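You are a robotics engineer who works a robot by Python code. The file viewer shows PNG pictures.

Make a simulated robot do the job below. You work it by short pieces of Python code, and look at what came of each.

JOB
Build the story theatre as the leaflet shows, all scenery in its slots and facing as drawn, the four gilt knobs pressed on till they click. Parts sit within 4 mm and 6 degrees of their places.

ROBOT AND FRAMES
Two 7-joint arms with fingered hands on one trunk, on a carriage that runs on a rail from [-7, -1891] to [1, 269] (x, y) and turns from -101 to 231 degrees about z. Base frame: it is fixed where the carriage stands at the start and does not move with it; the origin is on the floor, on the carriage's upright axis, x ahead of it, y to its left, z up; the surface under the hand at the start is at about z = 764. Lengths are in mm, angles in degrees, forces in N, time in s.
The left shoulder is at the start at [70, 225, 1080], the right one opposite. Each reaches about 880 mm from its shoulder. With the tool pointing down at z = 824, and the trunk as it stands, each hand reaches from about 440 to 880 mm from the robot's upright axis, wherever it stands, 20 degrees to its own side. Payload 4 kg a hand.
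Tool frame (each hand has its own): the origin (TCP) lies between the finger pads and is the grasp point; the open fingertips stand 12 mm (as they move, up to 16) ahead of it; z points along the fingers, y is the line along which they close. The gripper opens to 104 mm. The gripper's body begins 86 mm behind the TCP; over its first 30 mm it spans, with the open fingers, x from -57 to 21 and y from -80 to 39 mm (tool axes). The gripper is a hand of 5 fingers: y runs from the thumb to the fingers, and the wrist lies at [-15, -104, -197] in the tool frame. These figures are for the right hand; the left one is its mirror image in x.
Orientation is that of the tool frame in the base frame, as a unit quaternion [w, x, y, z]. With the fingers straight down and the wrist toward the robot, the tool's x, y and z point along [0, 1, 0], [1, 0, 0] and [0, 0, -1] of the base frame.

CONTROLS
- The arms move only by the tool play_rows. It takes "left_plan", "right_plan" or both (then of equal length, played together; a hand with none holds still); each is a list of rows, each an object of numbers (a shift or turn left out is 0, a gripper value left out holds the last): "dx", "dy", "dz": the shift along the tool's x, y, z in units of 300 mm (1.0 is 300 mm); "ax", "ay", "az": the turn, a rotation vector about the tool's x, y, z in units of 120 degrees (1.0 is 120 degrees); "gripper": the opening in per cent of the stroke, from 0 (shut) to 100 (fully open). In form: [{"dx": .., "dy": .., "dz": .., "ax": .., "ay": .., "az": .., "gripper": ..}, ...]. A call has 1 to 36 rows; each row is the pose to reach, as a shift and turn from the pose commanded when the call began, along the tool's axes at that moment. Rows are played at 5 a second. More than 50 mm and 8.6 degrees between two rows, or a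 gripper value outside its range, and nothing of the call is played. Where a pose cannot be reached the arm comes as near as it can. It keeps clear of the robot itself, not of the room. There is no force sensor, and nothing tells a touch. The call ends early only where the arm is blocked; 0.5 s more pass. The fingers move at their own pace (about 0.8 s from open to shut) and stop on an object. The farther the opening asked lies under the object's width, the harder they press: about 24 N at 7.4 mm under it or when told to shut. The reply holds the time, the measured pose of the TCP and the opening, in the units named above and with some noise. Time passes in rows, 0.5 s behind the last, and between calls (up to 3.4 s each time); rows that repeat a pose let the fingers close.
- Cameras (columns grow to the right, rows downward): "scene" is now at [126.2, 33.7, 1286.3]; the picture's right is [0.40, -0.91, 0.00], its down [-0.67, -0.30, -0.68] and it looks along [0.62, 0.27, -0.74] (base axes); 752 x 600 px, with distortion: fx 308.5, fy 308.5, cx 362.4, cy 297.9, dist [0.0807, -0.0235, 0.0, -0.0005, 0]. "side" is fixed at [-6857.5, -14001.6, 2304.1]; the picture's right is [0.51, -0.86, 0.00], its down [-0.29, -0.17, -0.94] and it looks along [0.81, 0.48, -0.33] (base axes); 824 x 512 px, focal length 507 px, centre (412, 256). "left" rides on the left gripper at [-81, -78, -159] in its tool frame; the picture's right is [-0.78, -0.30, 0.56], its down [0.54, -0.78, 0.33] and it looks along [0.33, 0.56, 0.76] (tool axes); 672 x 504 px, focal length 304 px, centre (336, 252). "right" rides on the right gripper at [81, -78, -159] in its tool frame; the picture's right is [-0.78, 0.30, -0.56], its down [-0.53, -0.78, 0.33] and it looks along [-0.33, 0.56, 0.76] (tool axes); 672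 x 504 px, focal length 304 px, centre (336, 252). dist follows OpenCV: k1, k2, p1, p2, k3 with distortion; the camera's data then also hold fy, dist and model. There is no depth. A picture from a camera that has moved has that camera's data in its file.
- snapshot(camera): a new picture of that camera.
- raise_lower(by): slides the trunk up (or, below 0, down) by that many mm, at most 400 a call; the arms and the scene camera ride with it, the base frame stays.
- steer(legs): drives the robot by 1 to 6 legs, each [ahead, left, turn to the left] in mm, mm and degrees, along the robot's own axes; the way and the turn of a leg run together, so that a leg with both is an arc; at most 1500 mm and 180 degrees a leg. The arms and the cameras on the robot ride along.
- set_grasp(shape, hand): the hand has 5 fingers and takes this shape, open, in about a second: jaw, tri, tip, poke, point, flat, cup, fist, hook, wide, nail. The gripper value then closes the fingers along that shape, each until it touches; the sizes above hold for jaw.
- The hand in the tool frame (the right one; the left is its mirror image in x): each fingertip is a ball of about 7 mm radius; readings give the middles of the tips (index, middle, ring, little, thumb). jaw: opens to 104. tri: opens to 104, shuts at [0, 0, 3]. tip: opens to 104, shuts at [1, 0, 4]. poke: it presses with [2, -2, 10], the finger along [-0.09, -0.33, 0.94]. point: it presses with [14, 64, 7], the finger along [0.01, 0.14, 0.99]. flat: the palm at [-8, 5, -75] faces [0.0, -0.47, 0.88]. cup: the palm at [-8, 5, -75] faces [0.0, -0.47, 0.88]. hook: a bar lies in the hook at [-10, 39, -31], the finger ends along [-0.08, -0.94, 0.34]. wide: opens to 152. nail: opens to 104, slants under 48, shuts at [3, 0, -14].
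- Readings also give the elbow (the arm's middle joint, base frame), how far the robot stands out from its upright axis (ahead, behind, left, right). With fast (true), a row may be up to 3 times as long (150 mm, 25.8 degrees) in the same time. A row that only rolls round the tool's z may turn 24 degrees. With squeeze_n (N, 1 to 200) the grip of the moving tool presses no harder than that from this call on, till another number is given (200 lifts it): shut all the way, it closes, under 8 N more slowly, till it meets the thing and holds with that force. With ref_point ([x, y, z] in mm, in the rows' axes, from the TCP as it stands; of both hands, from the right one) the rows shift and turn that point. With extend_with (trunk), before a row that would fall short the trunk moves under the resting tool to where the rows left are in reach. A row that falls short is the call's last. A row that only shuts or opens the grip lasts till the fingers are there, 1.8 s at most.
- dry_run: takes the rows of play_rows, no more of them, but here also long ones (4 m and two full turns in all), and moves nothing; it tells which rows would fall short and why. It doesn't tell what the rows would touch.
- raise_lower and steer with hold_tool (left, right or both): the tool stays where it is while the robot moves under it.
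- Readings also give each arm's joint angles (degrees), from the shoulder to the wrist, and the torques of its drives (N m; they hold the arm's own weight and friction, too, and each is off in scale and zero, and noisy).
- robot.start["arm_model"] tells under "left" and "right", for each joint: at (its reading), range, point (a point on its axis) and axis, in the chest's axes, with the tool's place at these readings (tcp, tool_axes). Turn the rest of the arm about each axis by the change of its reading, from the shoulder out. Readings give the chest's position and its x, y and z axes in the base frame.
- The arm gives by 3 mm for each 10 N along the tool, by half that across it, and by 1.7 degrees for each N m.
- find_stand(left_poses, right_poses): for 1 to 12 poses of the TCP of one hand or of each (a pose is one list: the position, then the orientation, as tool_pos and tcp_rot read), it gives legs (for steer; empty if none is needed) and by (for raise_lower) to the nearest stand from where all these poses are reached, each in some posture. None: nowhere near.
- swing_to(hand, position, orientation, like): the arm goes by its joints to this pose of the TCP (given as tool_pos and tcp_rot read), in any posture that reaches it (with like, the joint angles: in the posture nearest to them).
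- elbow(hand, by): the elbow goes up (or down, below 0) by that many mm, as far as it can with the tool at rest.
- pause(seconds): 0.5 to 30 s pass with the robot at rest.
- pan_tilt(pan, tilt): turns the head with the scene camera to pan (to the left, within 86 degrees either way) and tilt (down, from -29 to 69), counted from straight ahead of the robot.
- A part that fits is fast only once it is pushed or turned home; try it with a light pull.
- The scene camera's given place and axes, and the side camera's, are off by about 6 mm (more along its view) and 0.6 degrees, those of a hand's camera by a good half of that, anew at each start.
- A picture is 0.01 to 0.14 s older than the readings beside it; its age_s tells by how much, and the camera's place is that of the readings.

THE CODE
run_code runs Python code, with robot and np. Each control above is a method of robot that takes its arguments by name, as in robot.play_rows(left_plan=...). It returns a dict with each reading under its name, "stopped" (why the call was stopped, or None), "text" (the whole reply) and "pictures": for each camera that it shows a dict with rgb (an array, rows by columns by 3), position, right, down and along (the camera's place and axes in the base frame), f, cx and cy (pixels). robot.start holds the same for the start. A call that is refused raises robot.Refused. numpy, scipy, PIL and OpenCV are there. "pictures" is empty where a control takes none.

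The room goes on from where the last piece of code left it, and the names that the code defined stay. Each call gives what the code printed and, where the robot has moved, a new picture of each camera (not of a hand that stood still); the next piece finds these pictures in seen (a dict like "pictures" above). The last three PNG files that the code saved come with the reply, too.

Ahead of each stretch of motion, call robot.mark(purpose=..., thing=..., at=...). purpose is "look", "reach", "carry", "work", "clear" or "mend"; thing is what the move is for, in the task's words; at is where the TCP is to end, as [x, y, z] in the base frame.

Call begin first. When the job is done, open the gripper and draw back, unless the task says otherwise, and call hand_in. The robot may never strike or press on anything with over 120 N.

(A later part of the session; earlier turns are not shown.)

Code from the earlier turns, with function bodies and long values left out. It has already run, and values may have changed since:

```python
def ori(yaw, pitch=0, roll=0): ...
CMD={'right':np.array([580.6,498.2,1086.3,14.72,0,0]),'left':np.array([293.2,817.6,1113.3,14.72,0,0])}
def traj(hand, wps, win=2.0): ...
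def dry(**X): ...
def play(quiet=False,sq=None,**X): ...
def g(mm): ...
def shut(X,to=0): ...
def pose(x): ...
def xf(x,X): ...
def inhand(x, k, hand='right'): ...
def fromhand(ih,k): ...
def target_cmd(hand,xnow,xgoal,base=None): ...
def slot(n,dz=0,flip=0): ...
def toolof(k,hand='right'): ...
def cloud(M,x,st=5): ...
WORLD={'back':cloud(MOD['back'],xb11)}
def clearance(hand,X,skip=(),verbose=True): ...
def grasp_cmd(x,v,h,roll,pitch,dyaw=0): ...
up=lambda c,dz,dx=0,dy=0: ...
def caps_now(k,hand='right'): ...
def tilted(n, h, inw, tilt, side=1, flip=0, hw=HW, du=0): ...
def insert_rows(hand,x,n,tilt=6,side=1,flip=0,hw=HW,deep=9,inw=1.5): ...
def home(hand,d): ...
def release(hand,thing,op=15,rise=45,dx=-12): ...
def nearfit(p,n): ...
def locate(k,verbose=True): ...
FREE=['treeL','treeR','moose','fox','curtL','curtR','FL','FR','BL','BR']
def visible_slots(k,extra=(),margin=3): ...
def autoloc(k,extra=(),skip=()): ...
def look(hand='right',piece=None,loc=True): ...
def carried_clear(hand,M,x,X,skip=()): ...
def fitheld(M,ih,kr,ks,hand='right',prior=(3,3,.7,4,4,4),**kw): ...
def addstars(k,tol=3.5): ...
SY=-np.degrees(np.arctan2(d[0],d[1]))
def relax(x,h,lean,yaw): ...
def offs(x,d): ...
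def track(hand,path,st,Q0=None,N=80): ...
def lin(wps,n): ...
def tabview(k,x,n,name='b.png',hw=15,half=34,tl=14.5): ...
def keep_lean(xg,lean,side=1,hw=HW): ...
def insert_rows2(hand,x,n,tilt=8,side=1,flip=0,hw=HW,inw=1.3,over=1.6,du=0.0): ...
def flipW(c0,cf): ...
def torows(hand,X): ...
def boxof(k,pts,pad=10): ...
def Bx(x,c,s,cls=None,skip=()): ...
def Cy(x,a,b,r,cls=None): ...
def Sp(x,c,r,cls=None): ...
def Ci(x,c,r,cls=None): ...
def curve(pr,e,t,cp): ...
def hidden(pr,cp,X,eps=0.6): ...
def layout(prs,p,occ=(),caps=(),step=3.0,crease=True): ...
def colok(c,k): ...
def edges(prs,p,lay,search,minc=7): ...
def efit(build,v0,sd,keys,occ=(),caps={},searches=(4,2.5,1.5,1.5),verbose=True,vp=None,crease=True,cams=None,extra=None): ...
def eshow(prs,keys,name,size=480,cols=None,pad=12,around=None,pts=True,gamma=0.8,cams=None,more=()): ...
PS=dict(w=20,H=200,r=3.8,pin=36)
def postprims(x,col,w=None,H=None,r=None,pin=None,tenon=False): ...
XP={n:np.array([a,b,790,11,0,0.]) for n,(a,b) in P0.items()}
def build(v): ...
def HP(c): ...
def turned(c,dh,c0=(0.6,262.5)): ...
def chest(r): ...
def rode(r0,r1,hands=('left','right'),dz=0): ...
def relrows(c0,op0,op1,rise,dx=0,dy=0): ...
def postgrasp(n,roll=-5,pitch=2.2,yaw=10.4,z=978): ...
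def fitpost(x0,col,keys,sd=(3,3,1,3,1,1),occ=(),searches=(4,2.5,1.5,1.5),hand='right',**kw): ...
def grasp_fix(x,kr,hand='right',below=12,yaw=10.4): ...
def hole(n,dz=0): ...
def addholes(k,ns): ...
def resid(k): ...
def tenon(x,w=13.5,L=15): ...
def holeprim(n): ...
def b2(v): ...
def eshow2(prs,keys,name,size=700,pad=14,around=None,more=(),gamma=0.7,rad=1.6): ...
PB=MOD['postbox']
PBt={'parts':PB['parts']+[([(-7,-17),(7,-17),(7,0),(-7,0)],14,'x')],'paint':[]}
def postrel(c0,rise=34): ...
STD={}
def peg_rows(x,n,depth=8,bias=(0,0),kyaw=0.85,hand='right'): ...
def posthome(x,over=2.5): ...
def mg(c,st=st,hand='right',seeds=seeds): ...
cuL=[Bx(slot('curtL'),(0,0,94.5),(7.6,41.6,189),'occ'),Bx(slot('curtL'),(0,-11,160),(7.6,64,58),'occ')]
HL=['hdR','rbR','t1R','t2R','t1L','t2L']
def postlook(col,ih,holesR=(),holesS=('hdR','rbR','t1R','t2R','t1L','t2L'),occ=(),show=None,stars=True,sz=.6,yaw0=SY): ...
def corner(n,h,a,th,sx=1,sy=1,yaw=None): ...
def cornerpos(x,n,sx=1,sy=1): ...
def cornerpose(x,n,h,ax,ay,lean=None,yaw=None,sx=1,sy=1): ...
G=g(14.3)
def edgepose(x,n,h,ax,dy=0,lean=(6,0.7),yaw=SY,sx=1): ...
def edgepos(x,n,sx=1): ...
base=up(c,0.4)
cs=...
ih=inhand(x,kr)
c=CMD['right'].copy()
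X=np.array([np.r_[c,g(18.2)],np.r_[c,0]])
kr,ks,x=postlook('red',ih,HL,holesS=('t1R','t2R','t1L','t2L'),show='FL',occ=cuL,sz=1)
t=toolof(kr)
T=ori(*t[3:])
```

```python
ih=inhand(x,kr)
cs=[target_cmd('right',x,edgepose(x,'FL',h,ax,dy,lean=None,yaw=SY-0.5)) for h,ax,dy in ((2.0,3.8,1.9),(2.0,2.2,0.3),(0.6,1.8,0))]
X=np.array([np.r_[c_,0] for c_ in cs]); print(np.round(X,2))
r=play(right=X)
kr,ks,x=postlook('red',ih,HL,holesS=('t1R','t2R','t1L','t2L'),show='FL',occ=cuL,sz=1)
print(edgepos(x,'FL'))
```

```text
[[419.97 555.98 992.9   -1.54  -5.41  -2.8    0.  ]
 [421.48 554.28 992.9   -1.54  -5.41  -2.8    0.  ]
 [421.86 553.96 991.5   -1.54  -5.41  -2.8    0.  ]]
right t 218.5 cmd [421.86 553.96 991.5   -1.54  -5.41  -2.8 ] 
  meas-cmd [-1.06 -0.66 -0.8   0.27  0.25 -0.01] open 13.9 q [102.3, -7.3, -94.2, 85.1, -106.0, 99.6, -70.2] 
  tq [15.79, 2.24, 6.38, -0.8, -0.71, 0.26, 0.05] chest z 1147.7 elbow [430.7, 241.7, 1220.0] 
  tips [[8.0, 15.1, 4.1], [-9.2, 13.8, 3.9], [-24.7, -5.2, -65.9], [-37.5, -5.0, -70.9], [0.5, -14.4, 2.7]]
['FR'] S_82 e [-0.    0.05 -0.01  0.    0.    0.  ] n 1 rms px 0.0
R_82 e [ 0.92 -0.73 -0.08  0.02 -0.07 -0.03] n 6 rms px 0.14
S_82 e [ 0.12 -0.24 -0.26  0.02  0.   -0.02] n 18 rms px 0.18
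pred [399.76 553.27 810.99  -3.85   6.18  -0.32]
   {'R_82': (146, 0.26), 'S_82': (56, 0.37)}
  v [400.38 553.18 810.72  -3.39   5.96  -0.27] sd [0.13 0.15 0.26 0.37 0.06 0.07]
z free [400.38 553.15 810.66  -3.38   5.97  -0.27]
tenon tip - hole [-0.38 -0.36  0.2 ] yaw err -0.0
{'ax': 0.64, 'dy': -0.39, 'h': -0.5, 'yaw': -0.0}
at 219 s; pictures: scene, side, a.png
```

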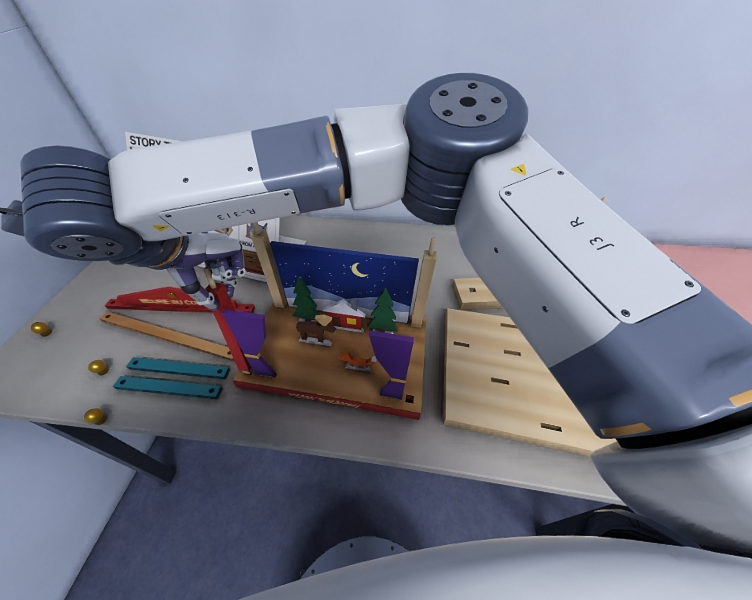

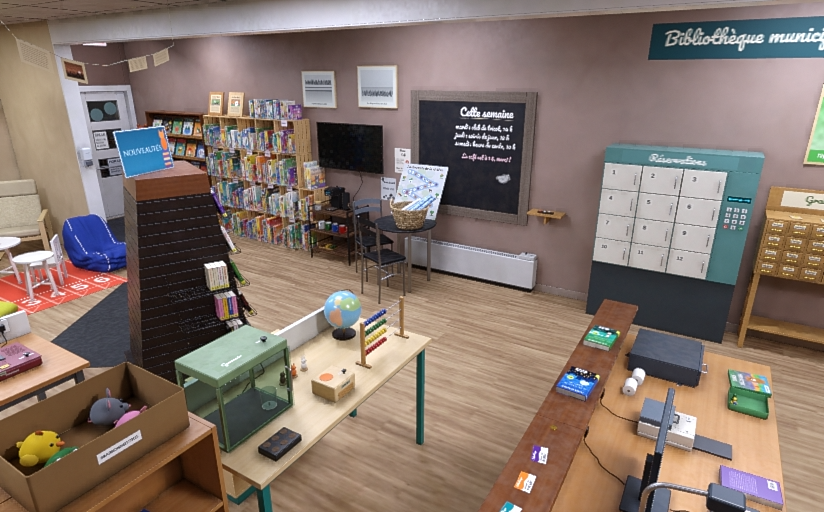

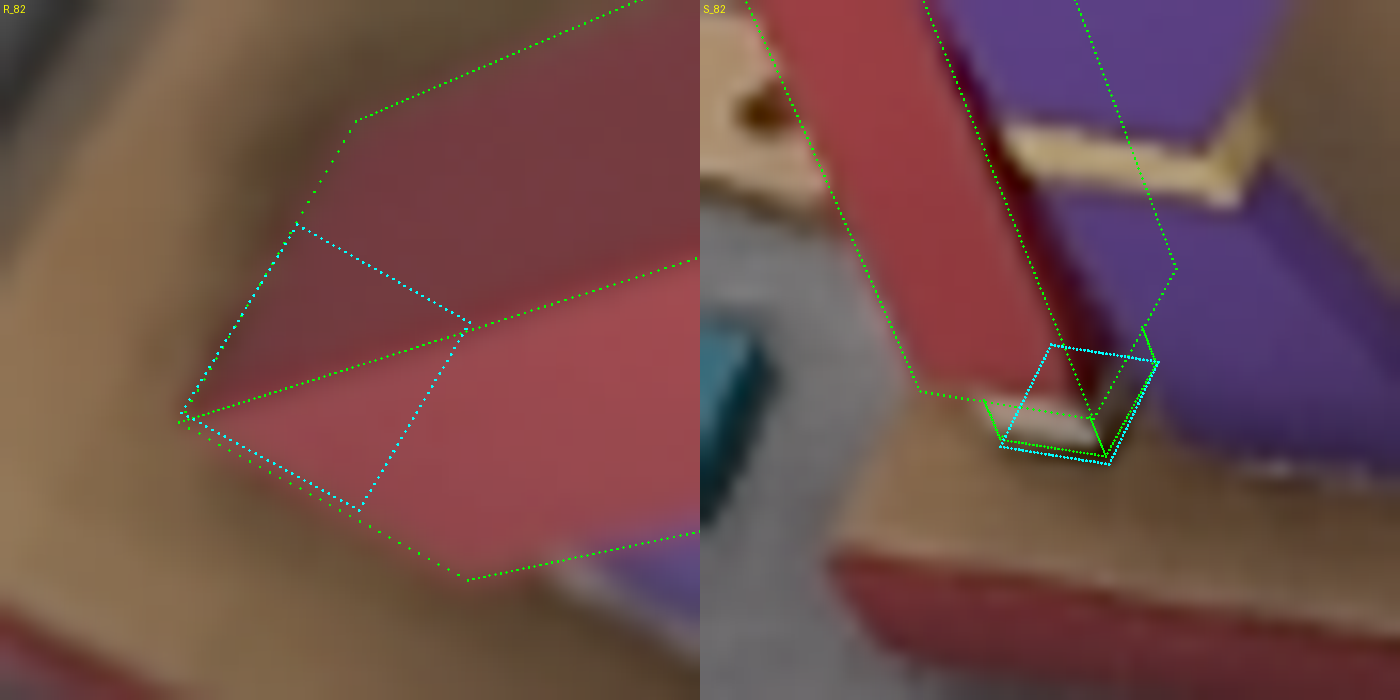

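```python
ih=inhand(x,kr)
cs=[target_cmd('right',x,edgepose(x,'FL',h,ax,dy,lean=(ln,0.25))) for h,ax,dy,ln in ((-1.8,0.3,-0.3,5.96),(-3.0,-0.1,-0.3,5.9),(-4.2,-0.4,-0.2,4.4),(-5.4,-0.4,0,2.6),(-7,0,0,0.9),(-9,0.25,0,0))]
X=np.array([np.r_[c_,0] for c_ in cs]); print(np.round(X,2))
r=play(right=X)
kr,ks,x=postlook('red',ih,HL,holesS=('t1R','t2R','t1L','t2L'),show='FL',occ=cuL,sz=2)
print(edgepos(x,'FL'))
```

```text
[[422.19 553.98 990.2   -1.51  -5.4   -2.79   0.  ]
 [422.38 553.97 989.01  -1.51  -5.34  -2.79   0.  ]
 [417.52 554.36 988.17  -1.51  -3.84  -2.84   0.  ]
 [411.33 554.92 987.21  -1.52  -2.04  -2.89   0.  ]
 [405.06 555.29 985.67  -1.52  -0.35  -2.95   0.  ]
 [401.71 555.49 983.63  -1.52   0.55  -2.98   0.  ]]
right t 220.0 cmd [401.71 555.49 983.63  -1.52   0.55  -2.98] 
  meas-cmd [-1.91 -1.29 -1.13  0.23 -0.12 -0.01] open 13.9 q [103.2, -10.4, -96.5, 88.8, -108.6, 101.8, -63.9] 
  tq [14.7, 1.64, 6.4, -1.1, -0.81, 0.35, 0.03] chest z 1147.7 elbow [418.8, 257.1, 1222.7] 
  tips [[8.0, 15.1, 4.1], [-9.2, 13.8, 3.9], [-26.2, -4.7, -66.3], [-37.5, -5.0, -70.9], [0.5, -14.4, 2.7]]
['FR'] S_83 e [ 0.02  0.05  0.    0.01 -0.    0.  ] n 1 rms px 0.0
R_83 e [ 0.26 -0.91 -0.54 -0.01  0.01 -0.07] n 6 rms px 0.13
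S_83 e [ 0.13 -0.12 -0.2   0.01  0.   -0.02] n 14 rms px 0.18
pred [397.67 553.13 801.7   -3.34   0.31  -0.31]
   {'R_83': (147, 0.22), 'S_83': (62, 0.22)}
  v [399.42 552.99 801.55  -3.19  -0.27  -0.31] sd [0.13 0.15 0.25 0.35 0.06 0.06]
z free [399.44 552.99 801.55  -3.26  -0.28  -0.3 ]
tenon tip - hole [ 0.4  -0.67 -9.05] yaw err 0.2
{'ax': -0.19, 'dy': -0.62, 'h': -9.01, 'yaw': 0.2}
at 220 s; pictures: scene, right, side, a.png
```

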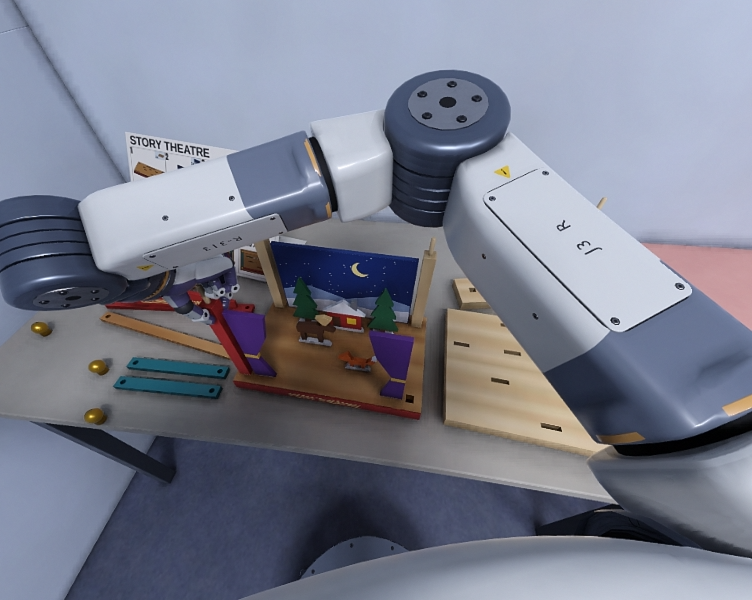

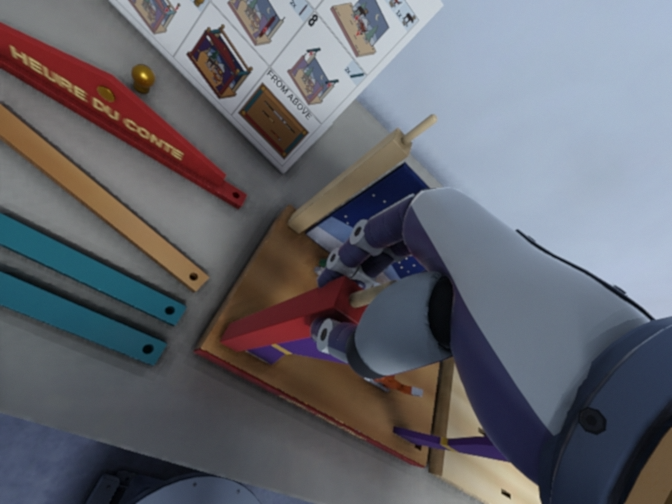

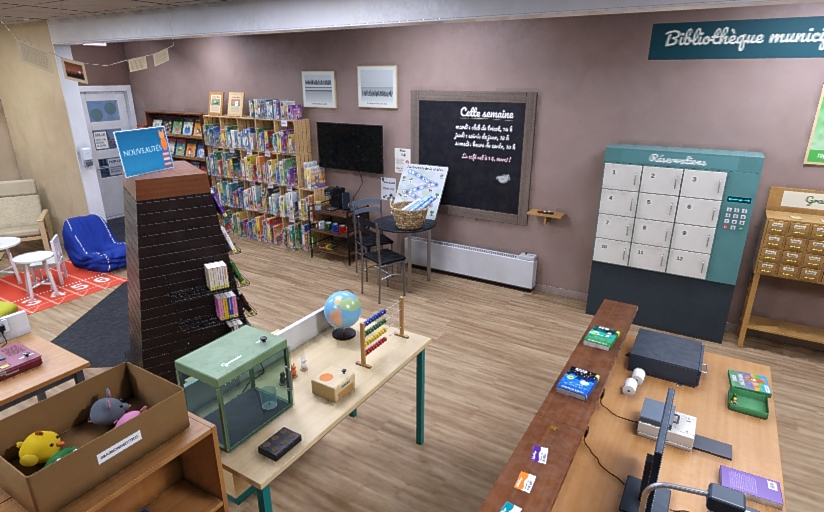

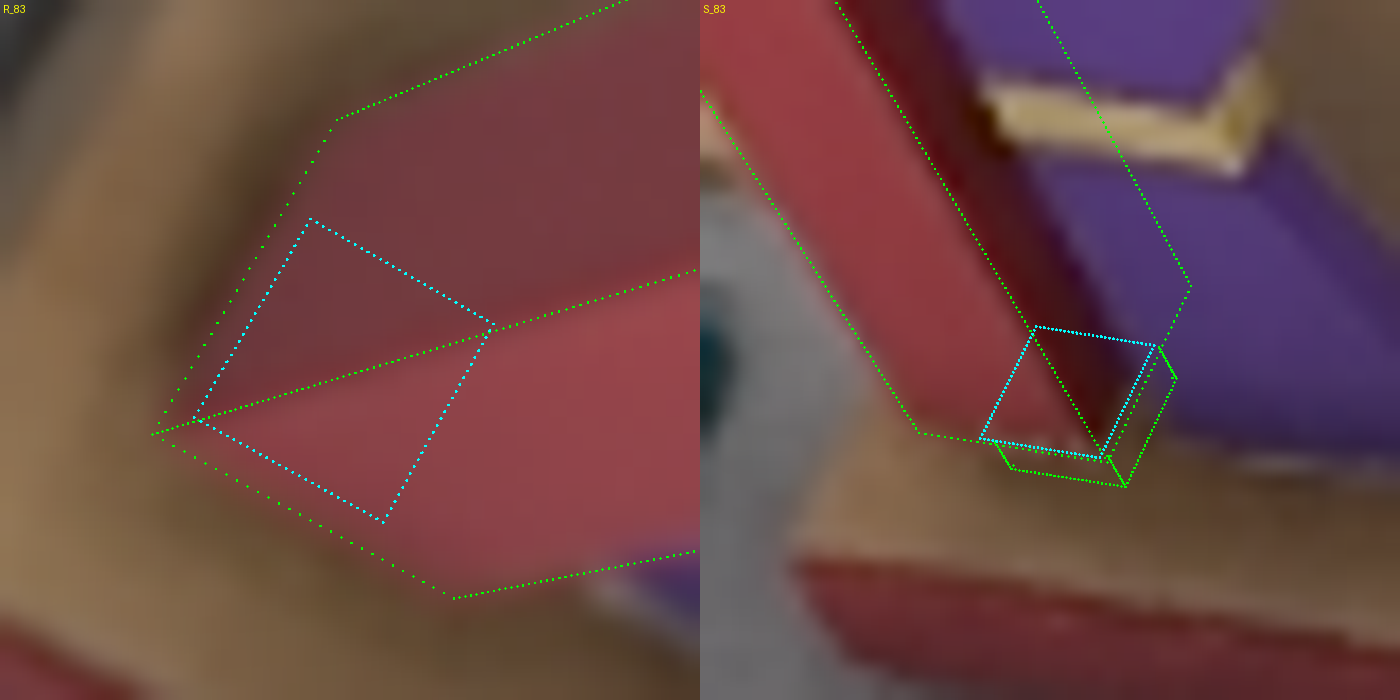

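```python
ih=inhand(x,kr)
robot.mark(purpose='carry',thing='red post',at=[float(v) for v in up(CMD['right'],-9.5)[:3]])
r=posthome(x,over=2.6)
kr,ks,x=postlook('red',ih,HL,holesS=('t1R','t2R','t1L','t2L'),show='FL',occ=cuL,sz=2)
```

```text
right t 221.0 cmd [402.35 554.65 974.07  -1.52   0.55  -2.98] 
  meas-cmd [-2.65 -0.15 -0.17  0.31 -0.12  0.14] open 12.9 q [102.5, -10.4, -97.2, 88.8, -109.2, 101.2, -63.5] 
  tq [14.27, 1.46, 5.84, -0.27, -0.5, 0.27, 0.07] chest z 1147.8 elbow [420.8, 260.3, 1218.1] 
  tips [[8.7, 14.8, 4.0], [-9.2, 13.8, 3.9], [-26.2, -4.7, -66.3], [-37.5, -5.0, -70.9], [-0.9, -15.1, 2.9]]
['FR'] S_84 e [-0.    0.1  -0.01  0.01  0.    0.  ] n 1 rms px 0.01
R_84 e [ 1.91 -0.46 -0.07  0.   -0.07 -0.05] n 5 rms px 0.17
S_84 e [ 0.12 -0.09 -0.27  0.01  0.   -0.02] n 14 rms px 0.18
pred [399.65 553.11 793.57  -3.2   -0.16  -0.3 ]
   {'R_84': (139, 0.25), 'S_84': (57, 0.18)}
  v [399.37 552.94 793.    -2.01  -0.02  -0.26] sd [0.16 0.19 0.28 0.36 0.07 0.07]
z free [399.38 552.96 792.96  -2.02  -0.02  -0.23]
tenon tip - hole [  0.29  -0.7  -17.6 ] yaw err 1.4
at 221 s; pictures: scene, right, side, a.png
```

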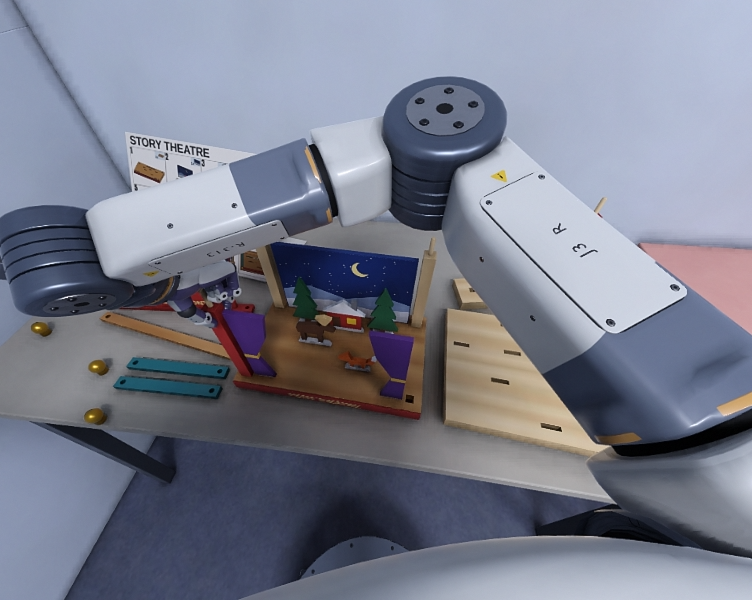

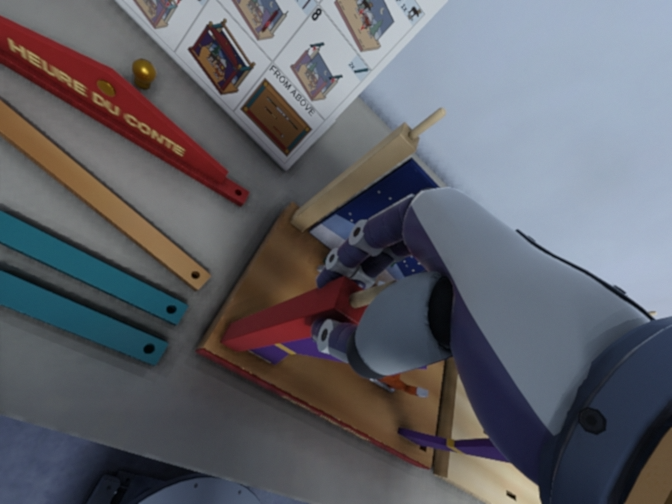

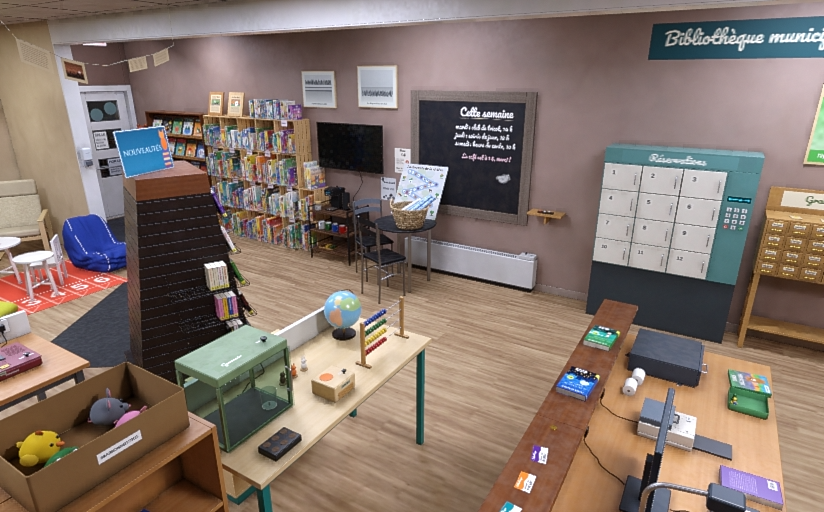

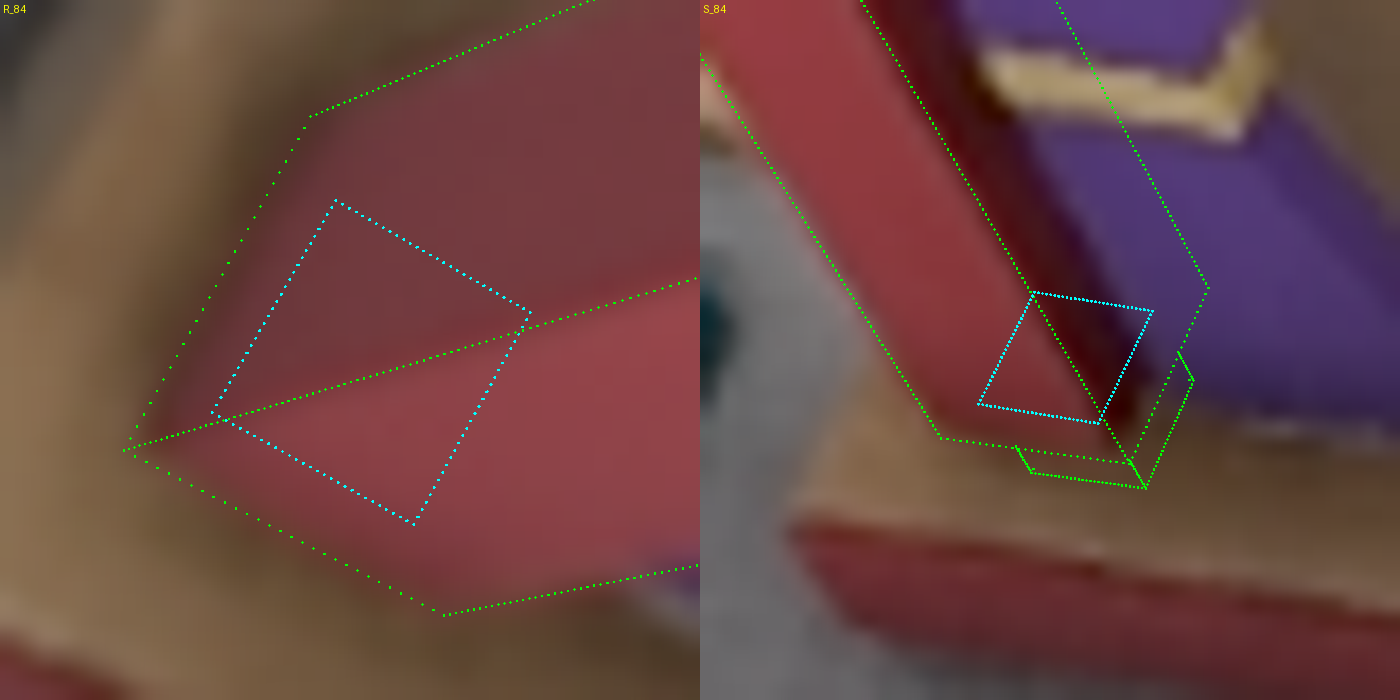

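```python
WORLD['pFL']=cloud(PB,hole('FL')); FREE.remove('FL')
xq=fitpost(XP['post4'],'red',['R_65','R_66','S_65','S_66','S_64'],sd=(4,4,.3,1.5,.4,.4)); XP['post4']=xq; WORLD['post4']=cloud(PB,xq)
Xr=postrel(CMD['right'],rise=42); c1=Xr[-1,:6]
robot.mark(purpose='clear',thing='red post',at=[float(v) for v in c1[:3]])
r=play(right=Xr,quiet=True)
kr,ks=look('right')
for k,hs in ((kr,HL),(ks,('t1R','t2R','t1L','t2L'))):
    addstars(k); addholes(k,hs); locate(k)
STD['FL']=fitpost(hole('FL'),'red',[kr,ks],sd=(.5,.5,2,1,1,1),occ=cuL)
gp=postgrasp('post4',roll=0,yaw=-79.6); gp[:2]+=[-1.3,-0.8]; print(gp)
W=[(np.r_[c1[0]+3,c1[1]-20,1047,c1[3:]],g(40),20),(np.array([480,300,1070,-22,1.5,0.]),g(40),46),(np.array([690,-55,1068,-77,2.2,0.]),g(40),46),(up(gp,72),g(40),24),(up(gp,22),g(40),16)]
Xa=traj('right',W); print(np.round(Xa,0)); print(clearance('right',Xa))
d=dry(right=Xa)
```

```text
{'R_65': (21, 1.14), 'R_66': (49, 0.34), 'S_65': (102, 0.23), 'S_66': (101, 0.25), 'S_64': (96, 0.27)}
  v [712.78 -83.5  790.92  10.31  -0.35  -0.44] sd [0.2  0.23 0.25 0.46 0.14 0.13]
['FR'] S_85 e [ 0.01  0.09 -0.    0.01 -0.    0.  ] n 1 rms px 0.01
R_85 e [ 0.83 -0.16 -0.13  0.01 -0.04  0.02] n 7 rms px 0.11
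S_85 e [ 0.13 -0.05  0.03  0.    0.01 -0.01] n 15 rms px 0.16
   {'R_85': (144, 0.34), 'S_85': (71, 0.19)}
  v [399.42 553.22 793.69  -2.17  -0.07  -0.04] sd [0.16 0.18 0.26 0.39 0.06 0.07]
[710.09 -82.96 978.   -79.6    2.2    0.  ]
[[ 403.  552. 1020.   -2.    1.   -3.   38.]
 [ 404.  544. 1033.   -2.    1.   -3.   38.]
 [ 410.  522. 1045.   -3.    1.   -3.   38.]
 [ 421.  485. 1052.   -6.    1.   -2.   38.]
 [ 435.  441. 1056.  -10.    1.   -2.   38.]
 [ 449.  398. 1060.  -13.    1.   -1.   38.]
 [ 463.  354. 1065.  -17.    1.   -1.   38.]
 [ 478.  311. 1068.  -21.    1.   -0.   38.]
 [ 498.  270. 1070.  -27.    2.   -0.   38.]
 [ 521.  231. 1070.  -33.    2.    0.   38.]
 [ 544.  191. 1069.  -39.    2.    0.   38.]
 [ 568.  152. 1069.  -45.    2.    0.   38.]
 [ 591.  112. 1069.  -51.    2.    0.   38.]
 [ 614.   73. 1069.  -57.    2.    0.   38.]
 [ 638.   33. 1068.  -63.    2.    0.   38.]
 [ 661.   -6. 1068.  -69.    2.    0.   38.]
 [ 683.  -42. 1066.  -75.    2.    0.   38.]
 [ 699.  -67. 1059.  -78.    2.    0.   38.]
 [ 708.  -80. 1047.  -79.    2.    0.   38.]
 [ 710.  -83. 1032.  -80.    2.    0.   38.]
 [ 710.  -83. 1016.  -80.    2.    0.   38.]
 [ 710.  -83. 1004.  -80.    2.    0.   38.]
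 [ 710.  -83. 1000.  -80.    2.    0.   38.]]
clearance (mm,row,part): {'pBR': (27.5, 9, 0), 'pFL': (9.6, 1, 4), 'post4': (7.2, 22, 4)}
{'back': (79.9, 9, 0), 'house': (164.7, 6, 0), 'treeR': (121.9, 7, 0), 'treeL': (125.4, 4, 0), 'fox': (206.5, 6, 4), 'moose': (155.3, 4, 2), 'curtR': (91.2, 6, 4), 'curtL': (31.2, 0, 4), 'pBL': (122.9, 0, 3), 'pBR': (27.5, 9, 0), 'pFL': (9.6, 1, 4), 'post4': (7.2, 22, 4)}
23 rows: every row is in reach
right fingertips at the last pose, as now bent (base frame): [[725.0, -107.0, 999.0], [708.0, -110.0, 999.0], [685.0, -77.0, 1058.0], [674.0, -78.0, 1063.0], [706.0, -55.0, 998.0]]
at 223 s; pictures: scene, right, side
```

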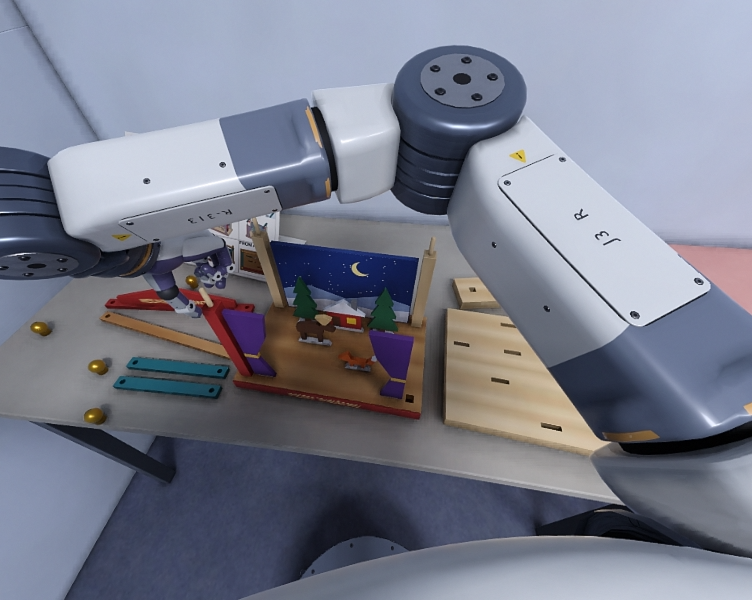

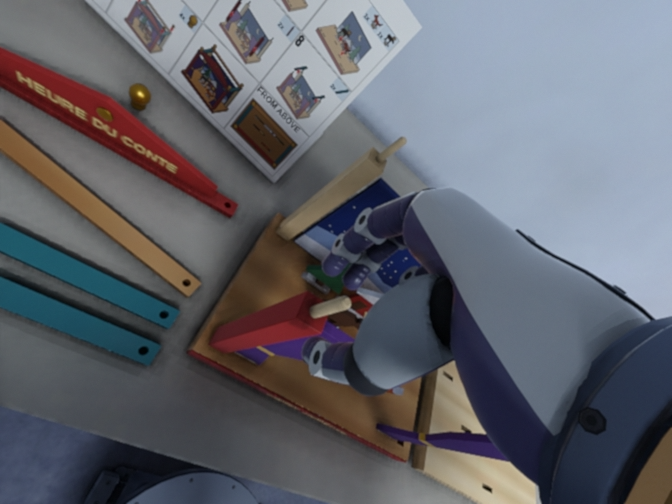

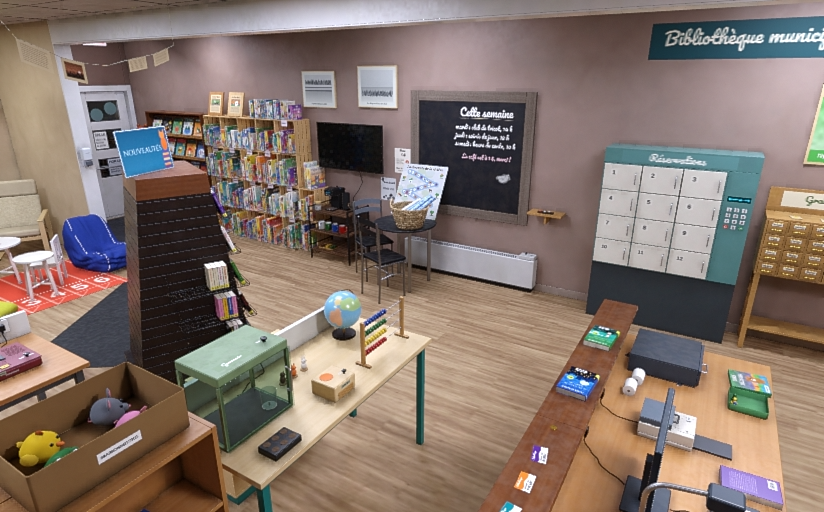

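```python
robot.mark(purpose='reach',thing='red post',at=[float(v) for v in gp[:3]])
r=play(right=Xa)
kr,ks=look('right')
x=fitpost(np.r_[XP['post4'][:2],790.0,10.4-90,0,0],'red',[kr],sd=(4,4,.05,3,1,1),searches=(7,3,1.5,1.5))
x2=fitpost(x,'red',[kr],sd=(4,4,5,3,1,1),searches=(3,1.5,1.5))
eshow(postprims(x,'red'),[kr,ks],'a.png',size=600)
gq=grasp_fix(x,kr); print(gq,grasp_fix(x2,kr),gp)
```

```text
right t 228.4 cmd [ 710.09  -82.96 1000.    -79.6     2.2     0.  ] 
  meas-cmd [0.01 1.36 1.1  0.39 0.13 0.24] open 38.5 q [119.6, 58.4, -127.2, 78.1, -109.2, 97.5, -67.6] 
  tq [14.48, -4.04, 6.09, -0.89, -0.76, 0.4, 0.12] chest z 1148.1 elbow [396.7, -130.7, 1230.1] 
  tips [[8.9, 26.9, 4.1], [-9.3, 27.5, 4.0], [-25.2, -7.0, -55.3], [-36.0, -8.0, -62.8], [0.7, -28.2, 3.2]]
['FR'] S_86 e [-0.03  0.05 -0.02  0.01  0.    0.  ] n 1 rms px 0.0
   {'R_86': (146, 0.42)}
  v [713.18 -85.87 789.99 -81.49  -0.77  -0.59] sd [0.18 0.28 0.05 0.47 0.07 0.06]
   {'R_86': (141, 0.12)}
  v [712.56 -87.04 783.67 -80.93  -0.43  -0.29] sd [0.19 0.29 0.74 0.45 0.11 0.09]
[712.63 -85.7  976.73 -79.6    2.2    0.  ] [711.22 -88.08 970.42 -79.6    2.2    0.  ] [710.09 -82.96 978.   -79.6    2.2    0.  ]
at 228 s; pictures: scene, right, side, a.png
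```

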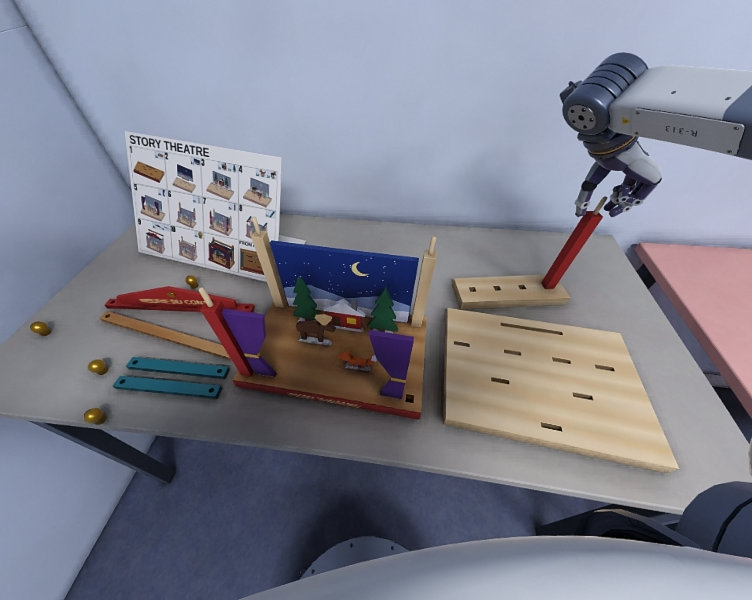

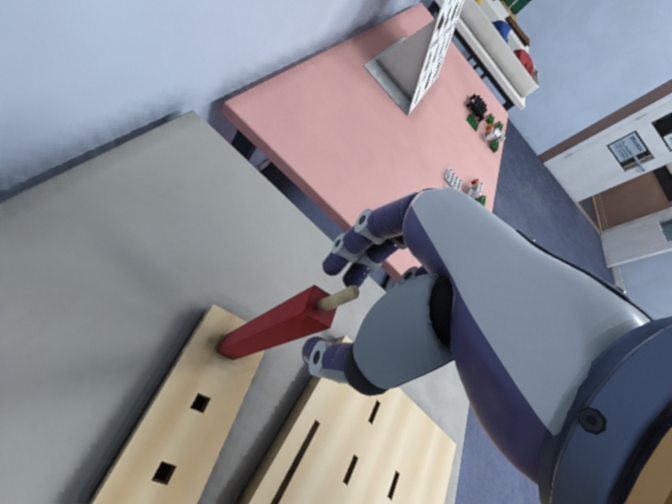

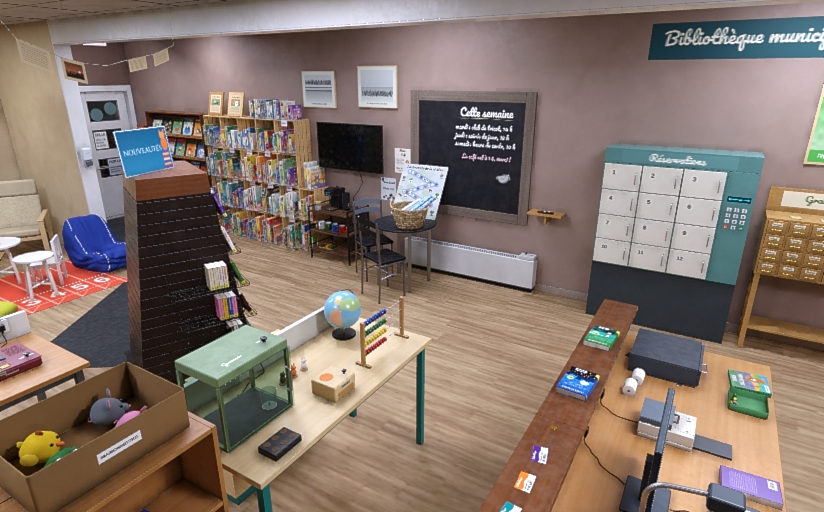

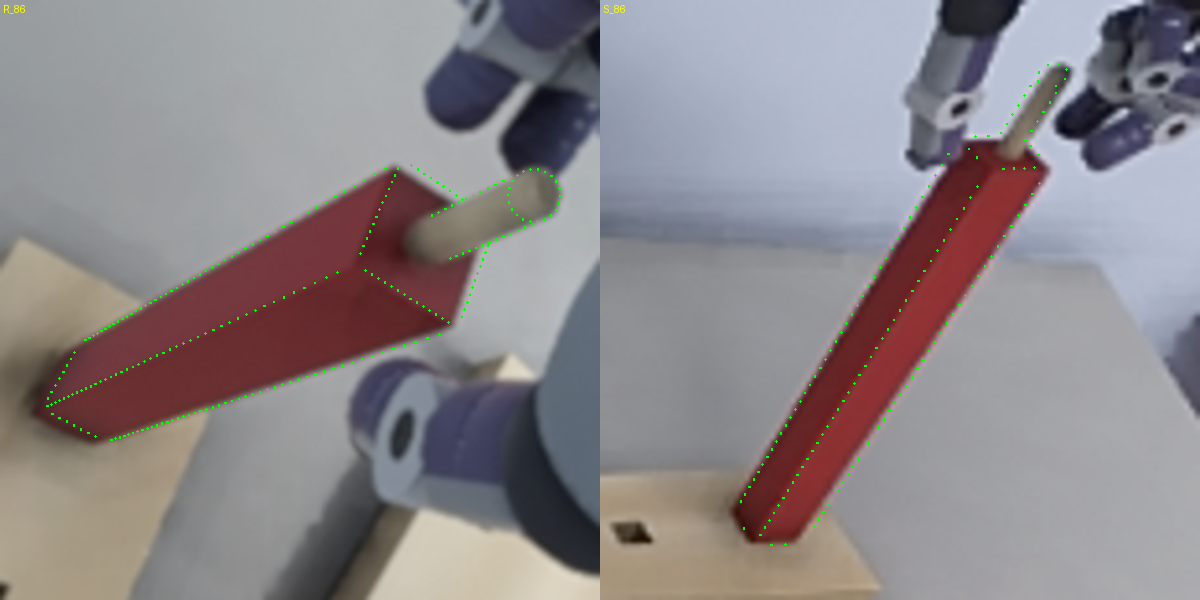

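```python
gq=(0.6*gq+0.4*grasp_fix(x2,kr)); print(gq)
X=traj('right',[(np.r_[gq[:2],gq[2]+14,gq[3:]],g(38),8),(gq,g(34),8)])
r=play(right=shut(X),sq=8)
kr,ks=look('right')
xs=fitpost(np.r_[x[:2],789.5,x[3:]],'red',[kr],sd=(3,3,.05,3,2,2))
x2=fitpost(xs,'red',[kr],sd=(4,4,5,3,2,2),searches=(3,1.5,1.5))
t=toolof(kr); T=ori(*t[3:]); print(t,[np.round(T.T@(np.ravel(xf(q,np.array([0,0,200.])))-t[:3]),1) for q in (xs,x2)])
ih=inhand(xs,kr)
WORLD.pop('post4',None)
xg=hole('FR',24); xg[1]-=8; xg[3]=SY-180
cf=target_cmd('right',xs,xg); print(cf)
c0=CMD['right'].copy()
if cf[3]>0: cf[3]-=360
W=[(up(c0,24,0),None,9),(up(c0,48,-8,3),None,18),(np.r_[560,20,1035,-125,cf[4:]],None,40),(np.r_[cf[0]+12,cf[1]-50,1028,cf[3]+4,cf[4:]],None,40),(up(cf,10,0,-5),None,22),(cf,None,8)]
Xb=traj('right',W); print(np.round(Xb,1))
print(clearance('right',Xb)); print(carried_clear('right',PBt,xs,Xb))
d=dry(right=Xb)
```

```text
[712.07 -86.65 974.21 -79.6    2.2    0.  ]
right t 231.0 cmd [712.07 -86.65 974.21 -79.6    2.2    0.  ] 
  meas-cmd [2.23 0.25 1.89 0.27 0.13 0.24] open 18.5 q [116.6, 58.6, -127.4, 77.7, -109.8, 94.8, -66.2] 
  tq [13.86, -4.33, 6.12, -0.91, -0.92, 0.32, 0.08] chest z 1148.0 elbow [401.1, -132.4, 1221.1] 
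  tips [[9.2, 15.2, 4.4], [-8.8, 14.9, 4.0], [-26.5, -6.6, -57.4], [-36.1, -7.7, -62.8], [0.0, -17.0, 3.7]]
['FR'] S_87 e [ 0.01  0.08 -0.    0.01 -0.    0.  ] n 1 rms px 0.01
   {'R_87': (147, 0.41)}
  v [711.59 -86.86 789.49 -80.68  -0.96  -1.08] sd [0.2  0.28 0.05 0.43 0.08 0.08]
   {'R_87': (142, 0.17)}
  v [711.14 -87.53 784.71 -80.62  -0.41  -0.6 ] sd [0.19 0.27 0.73 0.43 0.12 0.11]
[714.53 -83.85 975.41 -79.24   2.18   0.19] [array([  0.4,  -0.3, -14. ]), array([-1.9,  2. , -9.2])]
[ 377.9   233.61 1003.27 -182.3     1.26    1.09]
[[ 712.1  -86.7  976.4  -79.6    2.2    0.     0. ]
 [ 712.1  -86.7  982.5  -79.6    2.2    0.     0. ]
 [ 712.   -86.6  991.2  -79.6    2.2    0.     0. ]
 [ 710.1  -85.9 1002.5  -79.6    2.2    0.     0. ]
 [ 703.   -82.1 1015.3  -80.7    2.2    0.     0. ]
 [ 686.4  -70.9 1023.2  -85.2    2.1    0.1    0. ]
 [ 662.8  -54.  1025.9  -92.6    1.9    0.3    0. ]
 [ 638.5  -36.5 1028.  -100.3    1.8    0.5    0. ]
 [ 614.2  -19.  1030.2 -107.9    1.6    0.7    0. ]
 [ 589.9   -1.5 1032.3 -115.6    1.5    0.9    0. ]
 [ 565.5   17.  1034.  -123.3    1.3    1.     0. ]
 [ 541.1   38.3 1034.1 -130.9    1.3    1.1    0. ]
 [ 516.7   61.7 1033.2 -138.6    1.3    1.1    0. ]
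 [ 492.2   85.2 1032.2 -146.2    1.3    1.1    0. ]
 [ 467.7  108.8 1031.2 -153.9    1.3    1.1    0. ]
 [ 443.3  132.3 1030.2 -161.6    1.3    1.1    0. ]
 [ 418.8  155.8 1029.2 -169.2    1.3    1.1    0. ]
 [ 398.   178.6 1027.2 -175.8    1.3    1.1    0. ]
 [ 386.   199.4 1022.7 -179.6    1.3    1.1    0. ]
 [ 380.9  217.6 1016.4 -181.3    1.3    1.1    0. ]
 [ 378.3  229.  1009.8 -182.2    1.3    1.1    0. ]
 [ 377.9  232.7 1005.  -182.3    1.3    1.1    0. ]
 [ 377.9  233.6 1003.3 -182.3    1.3    1.1    0. ]]
clearance (mm,row,part): {'curtR': (11.1, 22, 2)}
{'pBR': (106.0, 15, 6), 'treeR': (149.1, 22, 5), 'curtR': (11.1, 22, 2), 'back': (143.3, 22, 6), 'house': (201.6, 22, 4), 'fox': (165.0, 22, 4), 'moose': (210.8, 22, 2), 'treeL': (261.1, 22, 8), 'curtL': (200.8, 22, 8), 'pFL': (260.4, 22, 12), 'pBL': (298.4, 22, 13)}
carried clearance {'curtR': (8.7, 22)}
{'back': (141.9, 15), 'house': (157.9, 22), 'treeR': (123.5, 22), 'treeL': (232.6, 22), 'fox': (72.5, 22), 'moose': (173.6, 22), 'curtR': (8.7, 22), 'curtL': (233.3, 22), 'pBL': (338.4, 22), 'pBR': (116.5, 15), 'pFL': (297.6, 22)}
23 rows: every row is in reach
right fingertips at the last pose, as now bent (base frame): [[362.0, 224.0, 1000.0], [363.0, 242.0, 1000.0], [386.0, 259.0, 1060.0], [388.0, 270.0, 1066.0], [394.0, 232.0, 1000.0]]
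at 231 s; pictures: scene, right, side
```

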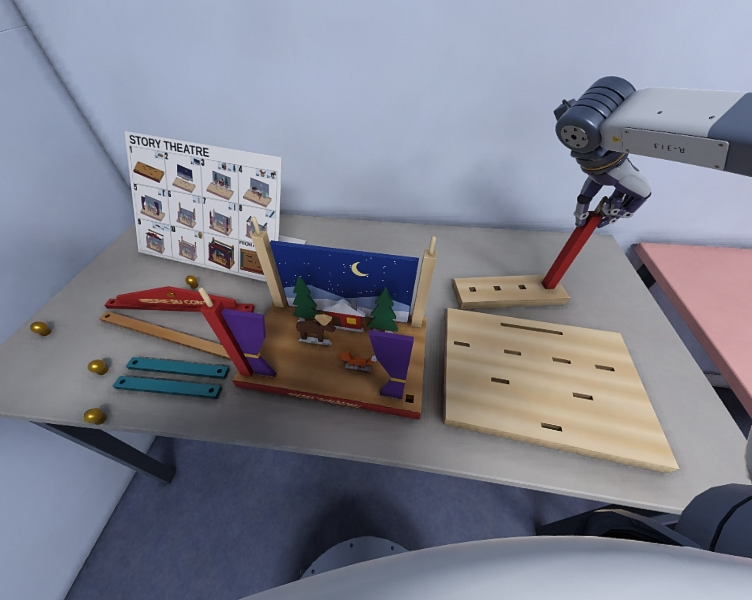

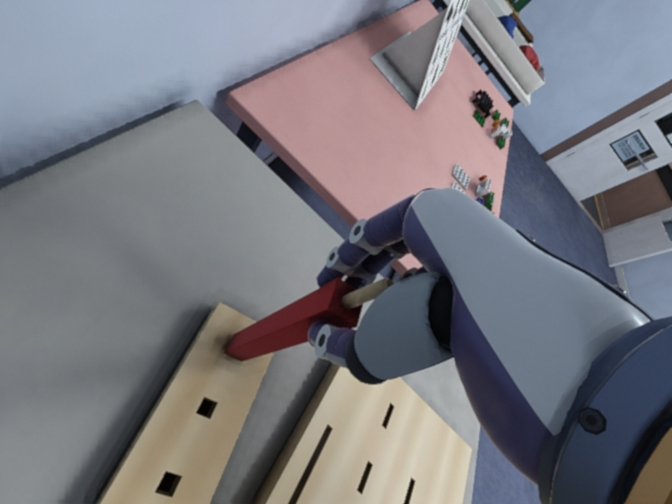

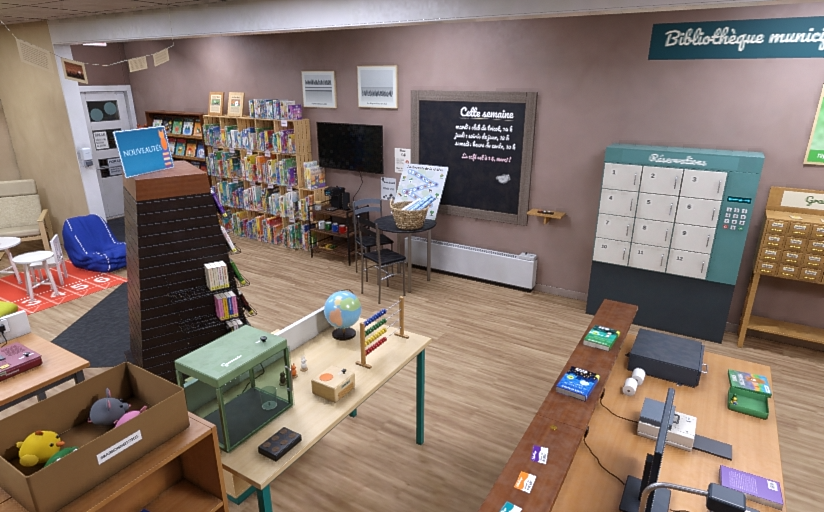

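```python
robot.mark(purpose='carry',thing='red post',at=[float(v) for v in cf[:3]])
r=play(right=Xb)
cuR=[Bx(slot('curtR',0,-180),(0,0,94.5),(7.6,41.6,189),'occ'),Bx(slot('curtR',0,-180),(0,-11,160),(7.6,64,58),'occ')]
kr,ks=look('right',piece=(PBt,ih))
addstars(ks); addholes(ks,['hdR','rbR','t1R','t2R','t1L','t2L']); locate(ks)
xp=fromhand(ih,kr); xp[3]-=360*(xp[3]>0); print(xp)
PS['w']=21.4
x=fitpost(xp,'red',[kr,ks],sd=(4,4,.6,4,3,3),searches=(6,3,1.5,1.5),occ=cuR)
eshow2(postprims(x,'red')+tenon(x),[kr,ks],'a.png',pad=26,around=[x[:3],hole('FR')[:3]],more=holeprim('FR'))
eshow(postprims(x,'red'),[kr,ks],'b.png',size=600,pad=20)
print(np.ravel(xf(x,np.array([0,0,-16.])))-hole('FR')[:3])
```

```text
right t 235.9 cmd [ 377.9   233.61 1003.27 -182.3     1.26    1.09] 
  meas-cmd [-1.4  -0.71 -0.57  0.35 -0.47  0.05] open 17.5 q [125.6, 41.8, -124.3, 115.2, -31.3, 80.7, 74.5] 
  tq [12.25, -2.2, 5.72, -1.45, 1.03, 0.25, 0.06] chest z 1145.7 elbow [421.7, -51.0, 1288.8] 
  tips [[9.2, 15.2, 4.4], [-8.8, 14.9, 4.0], [-25.9, -5.4, -64.8], [-36.3, -4.8, -70.4], [0.0, -17.0, 3.7]]
skip rbR
S_88 e [ 0.13 -0.25 -0.03  0.01  0.02 -0.01] n 12 rms px 0.13
[ 379.32  232.09  817.54 -183.34    0.34   -0.19]
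   {'R_88': (154, 0.31), 'S_88': (44, 0.56)}
  v [ 381.18  228.8   816.95 -184.25    1.03    0.85] sd [0.18 0.19 0.42 0.39 0.09 0.09]
[ 0.75 -9.95  6.35]
at 236 s; pictures: scene, right, side, a.png, b.png
```

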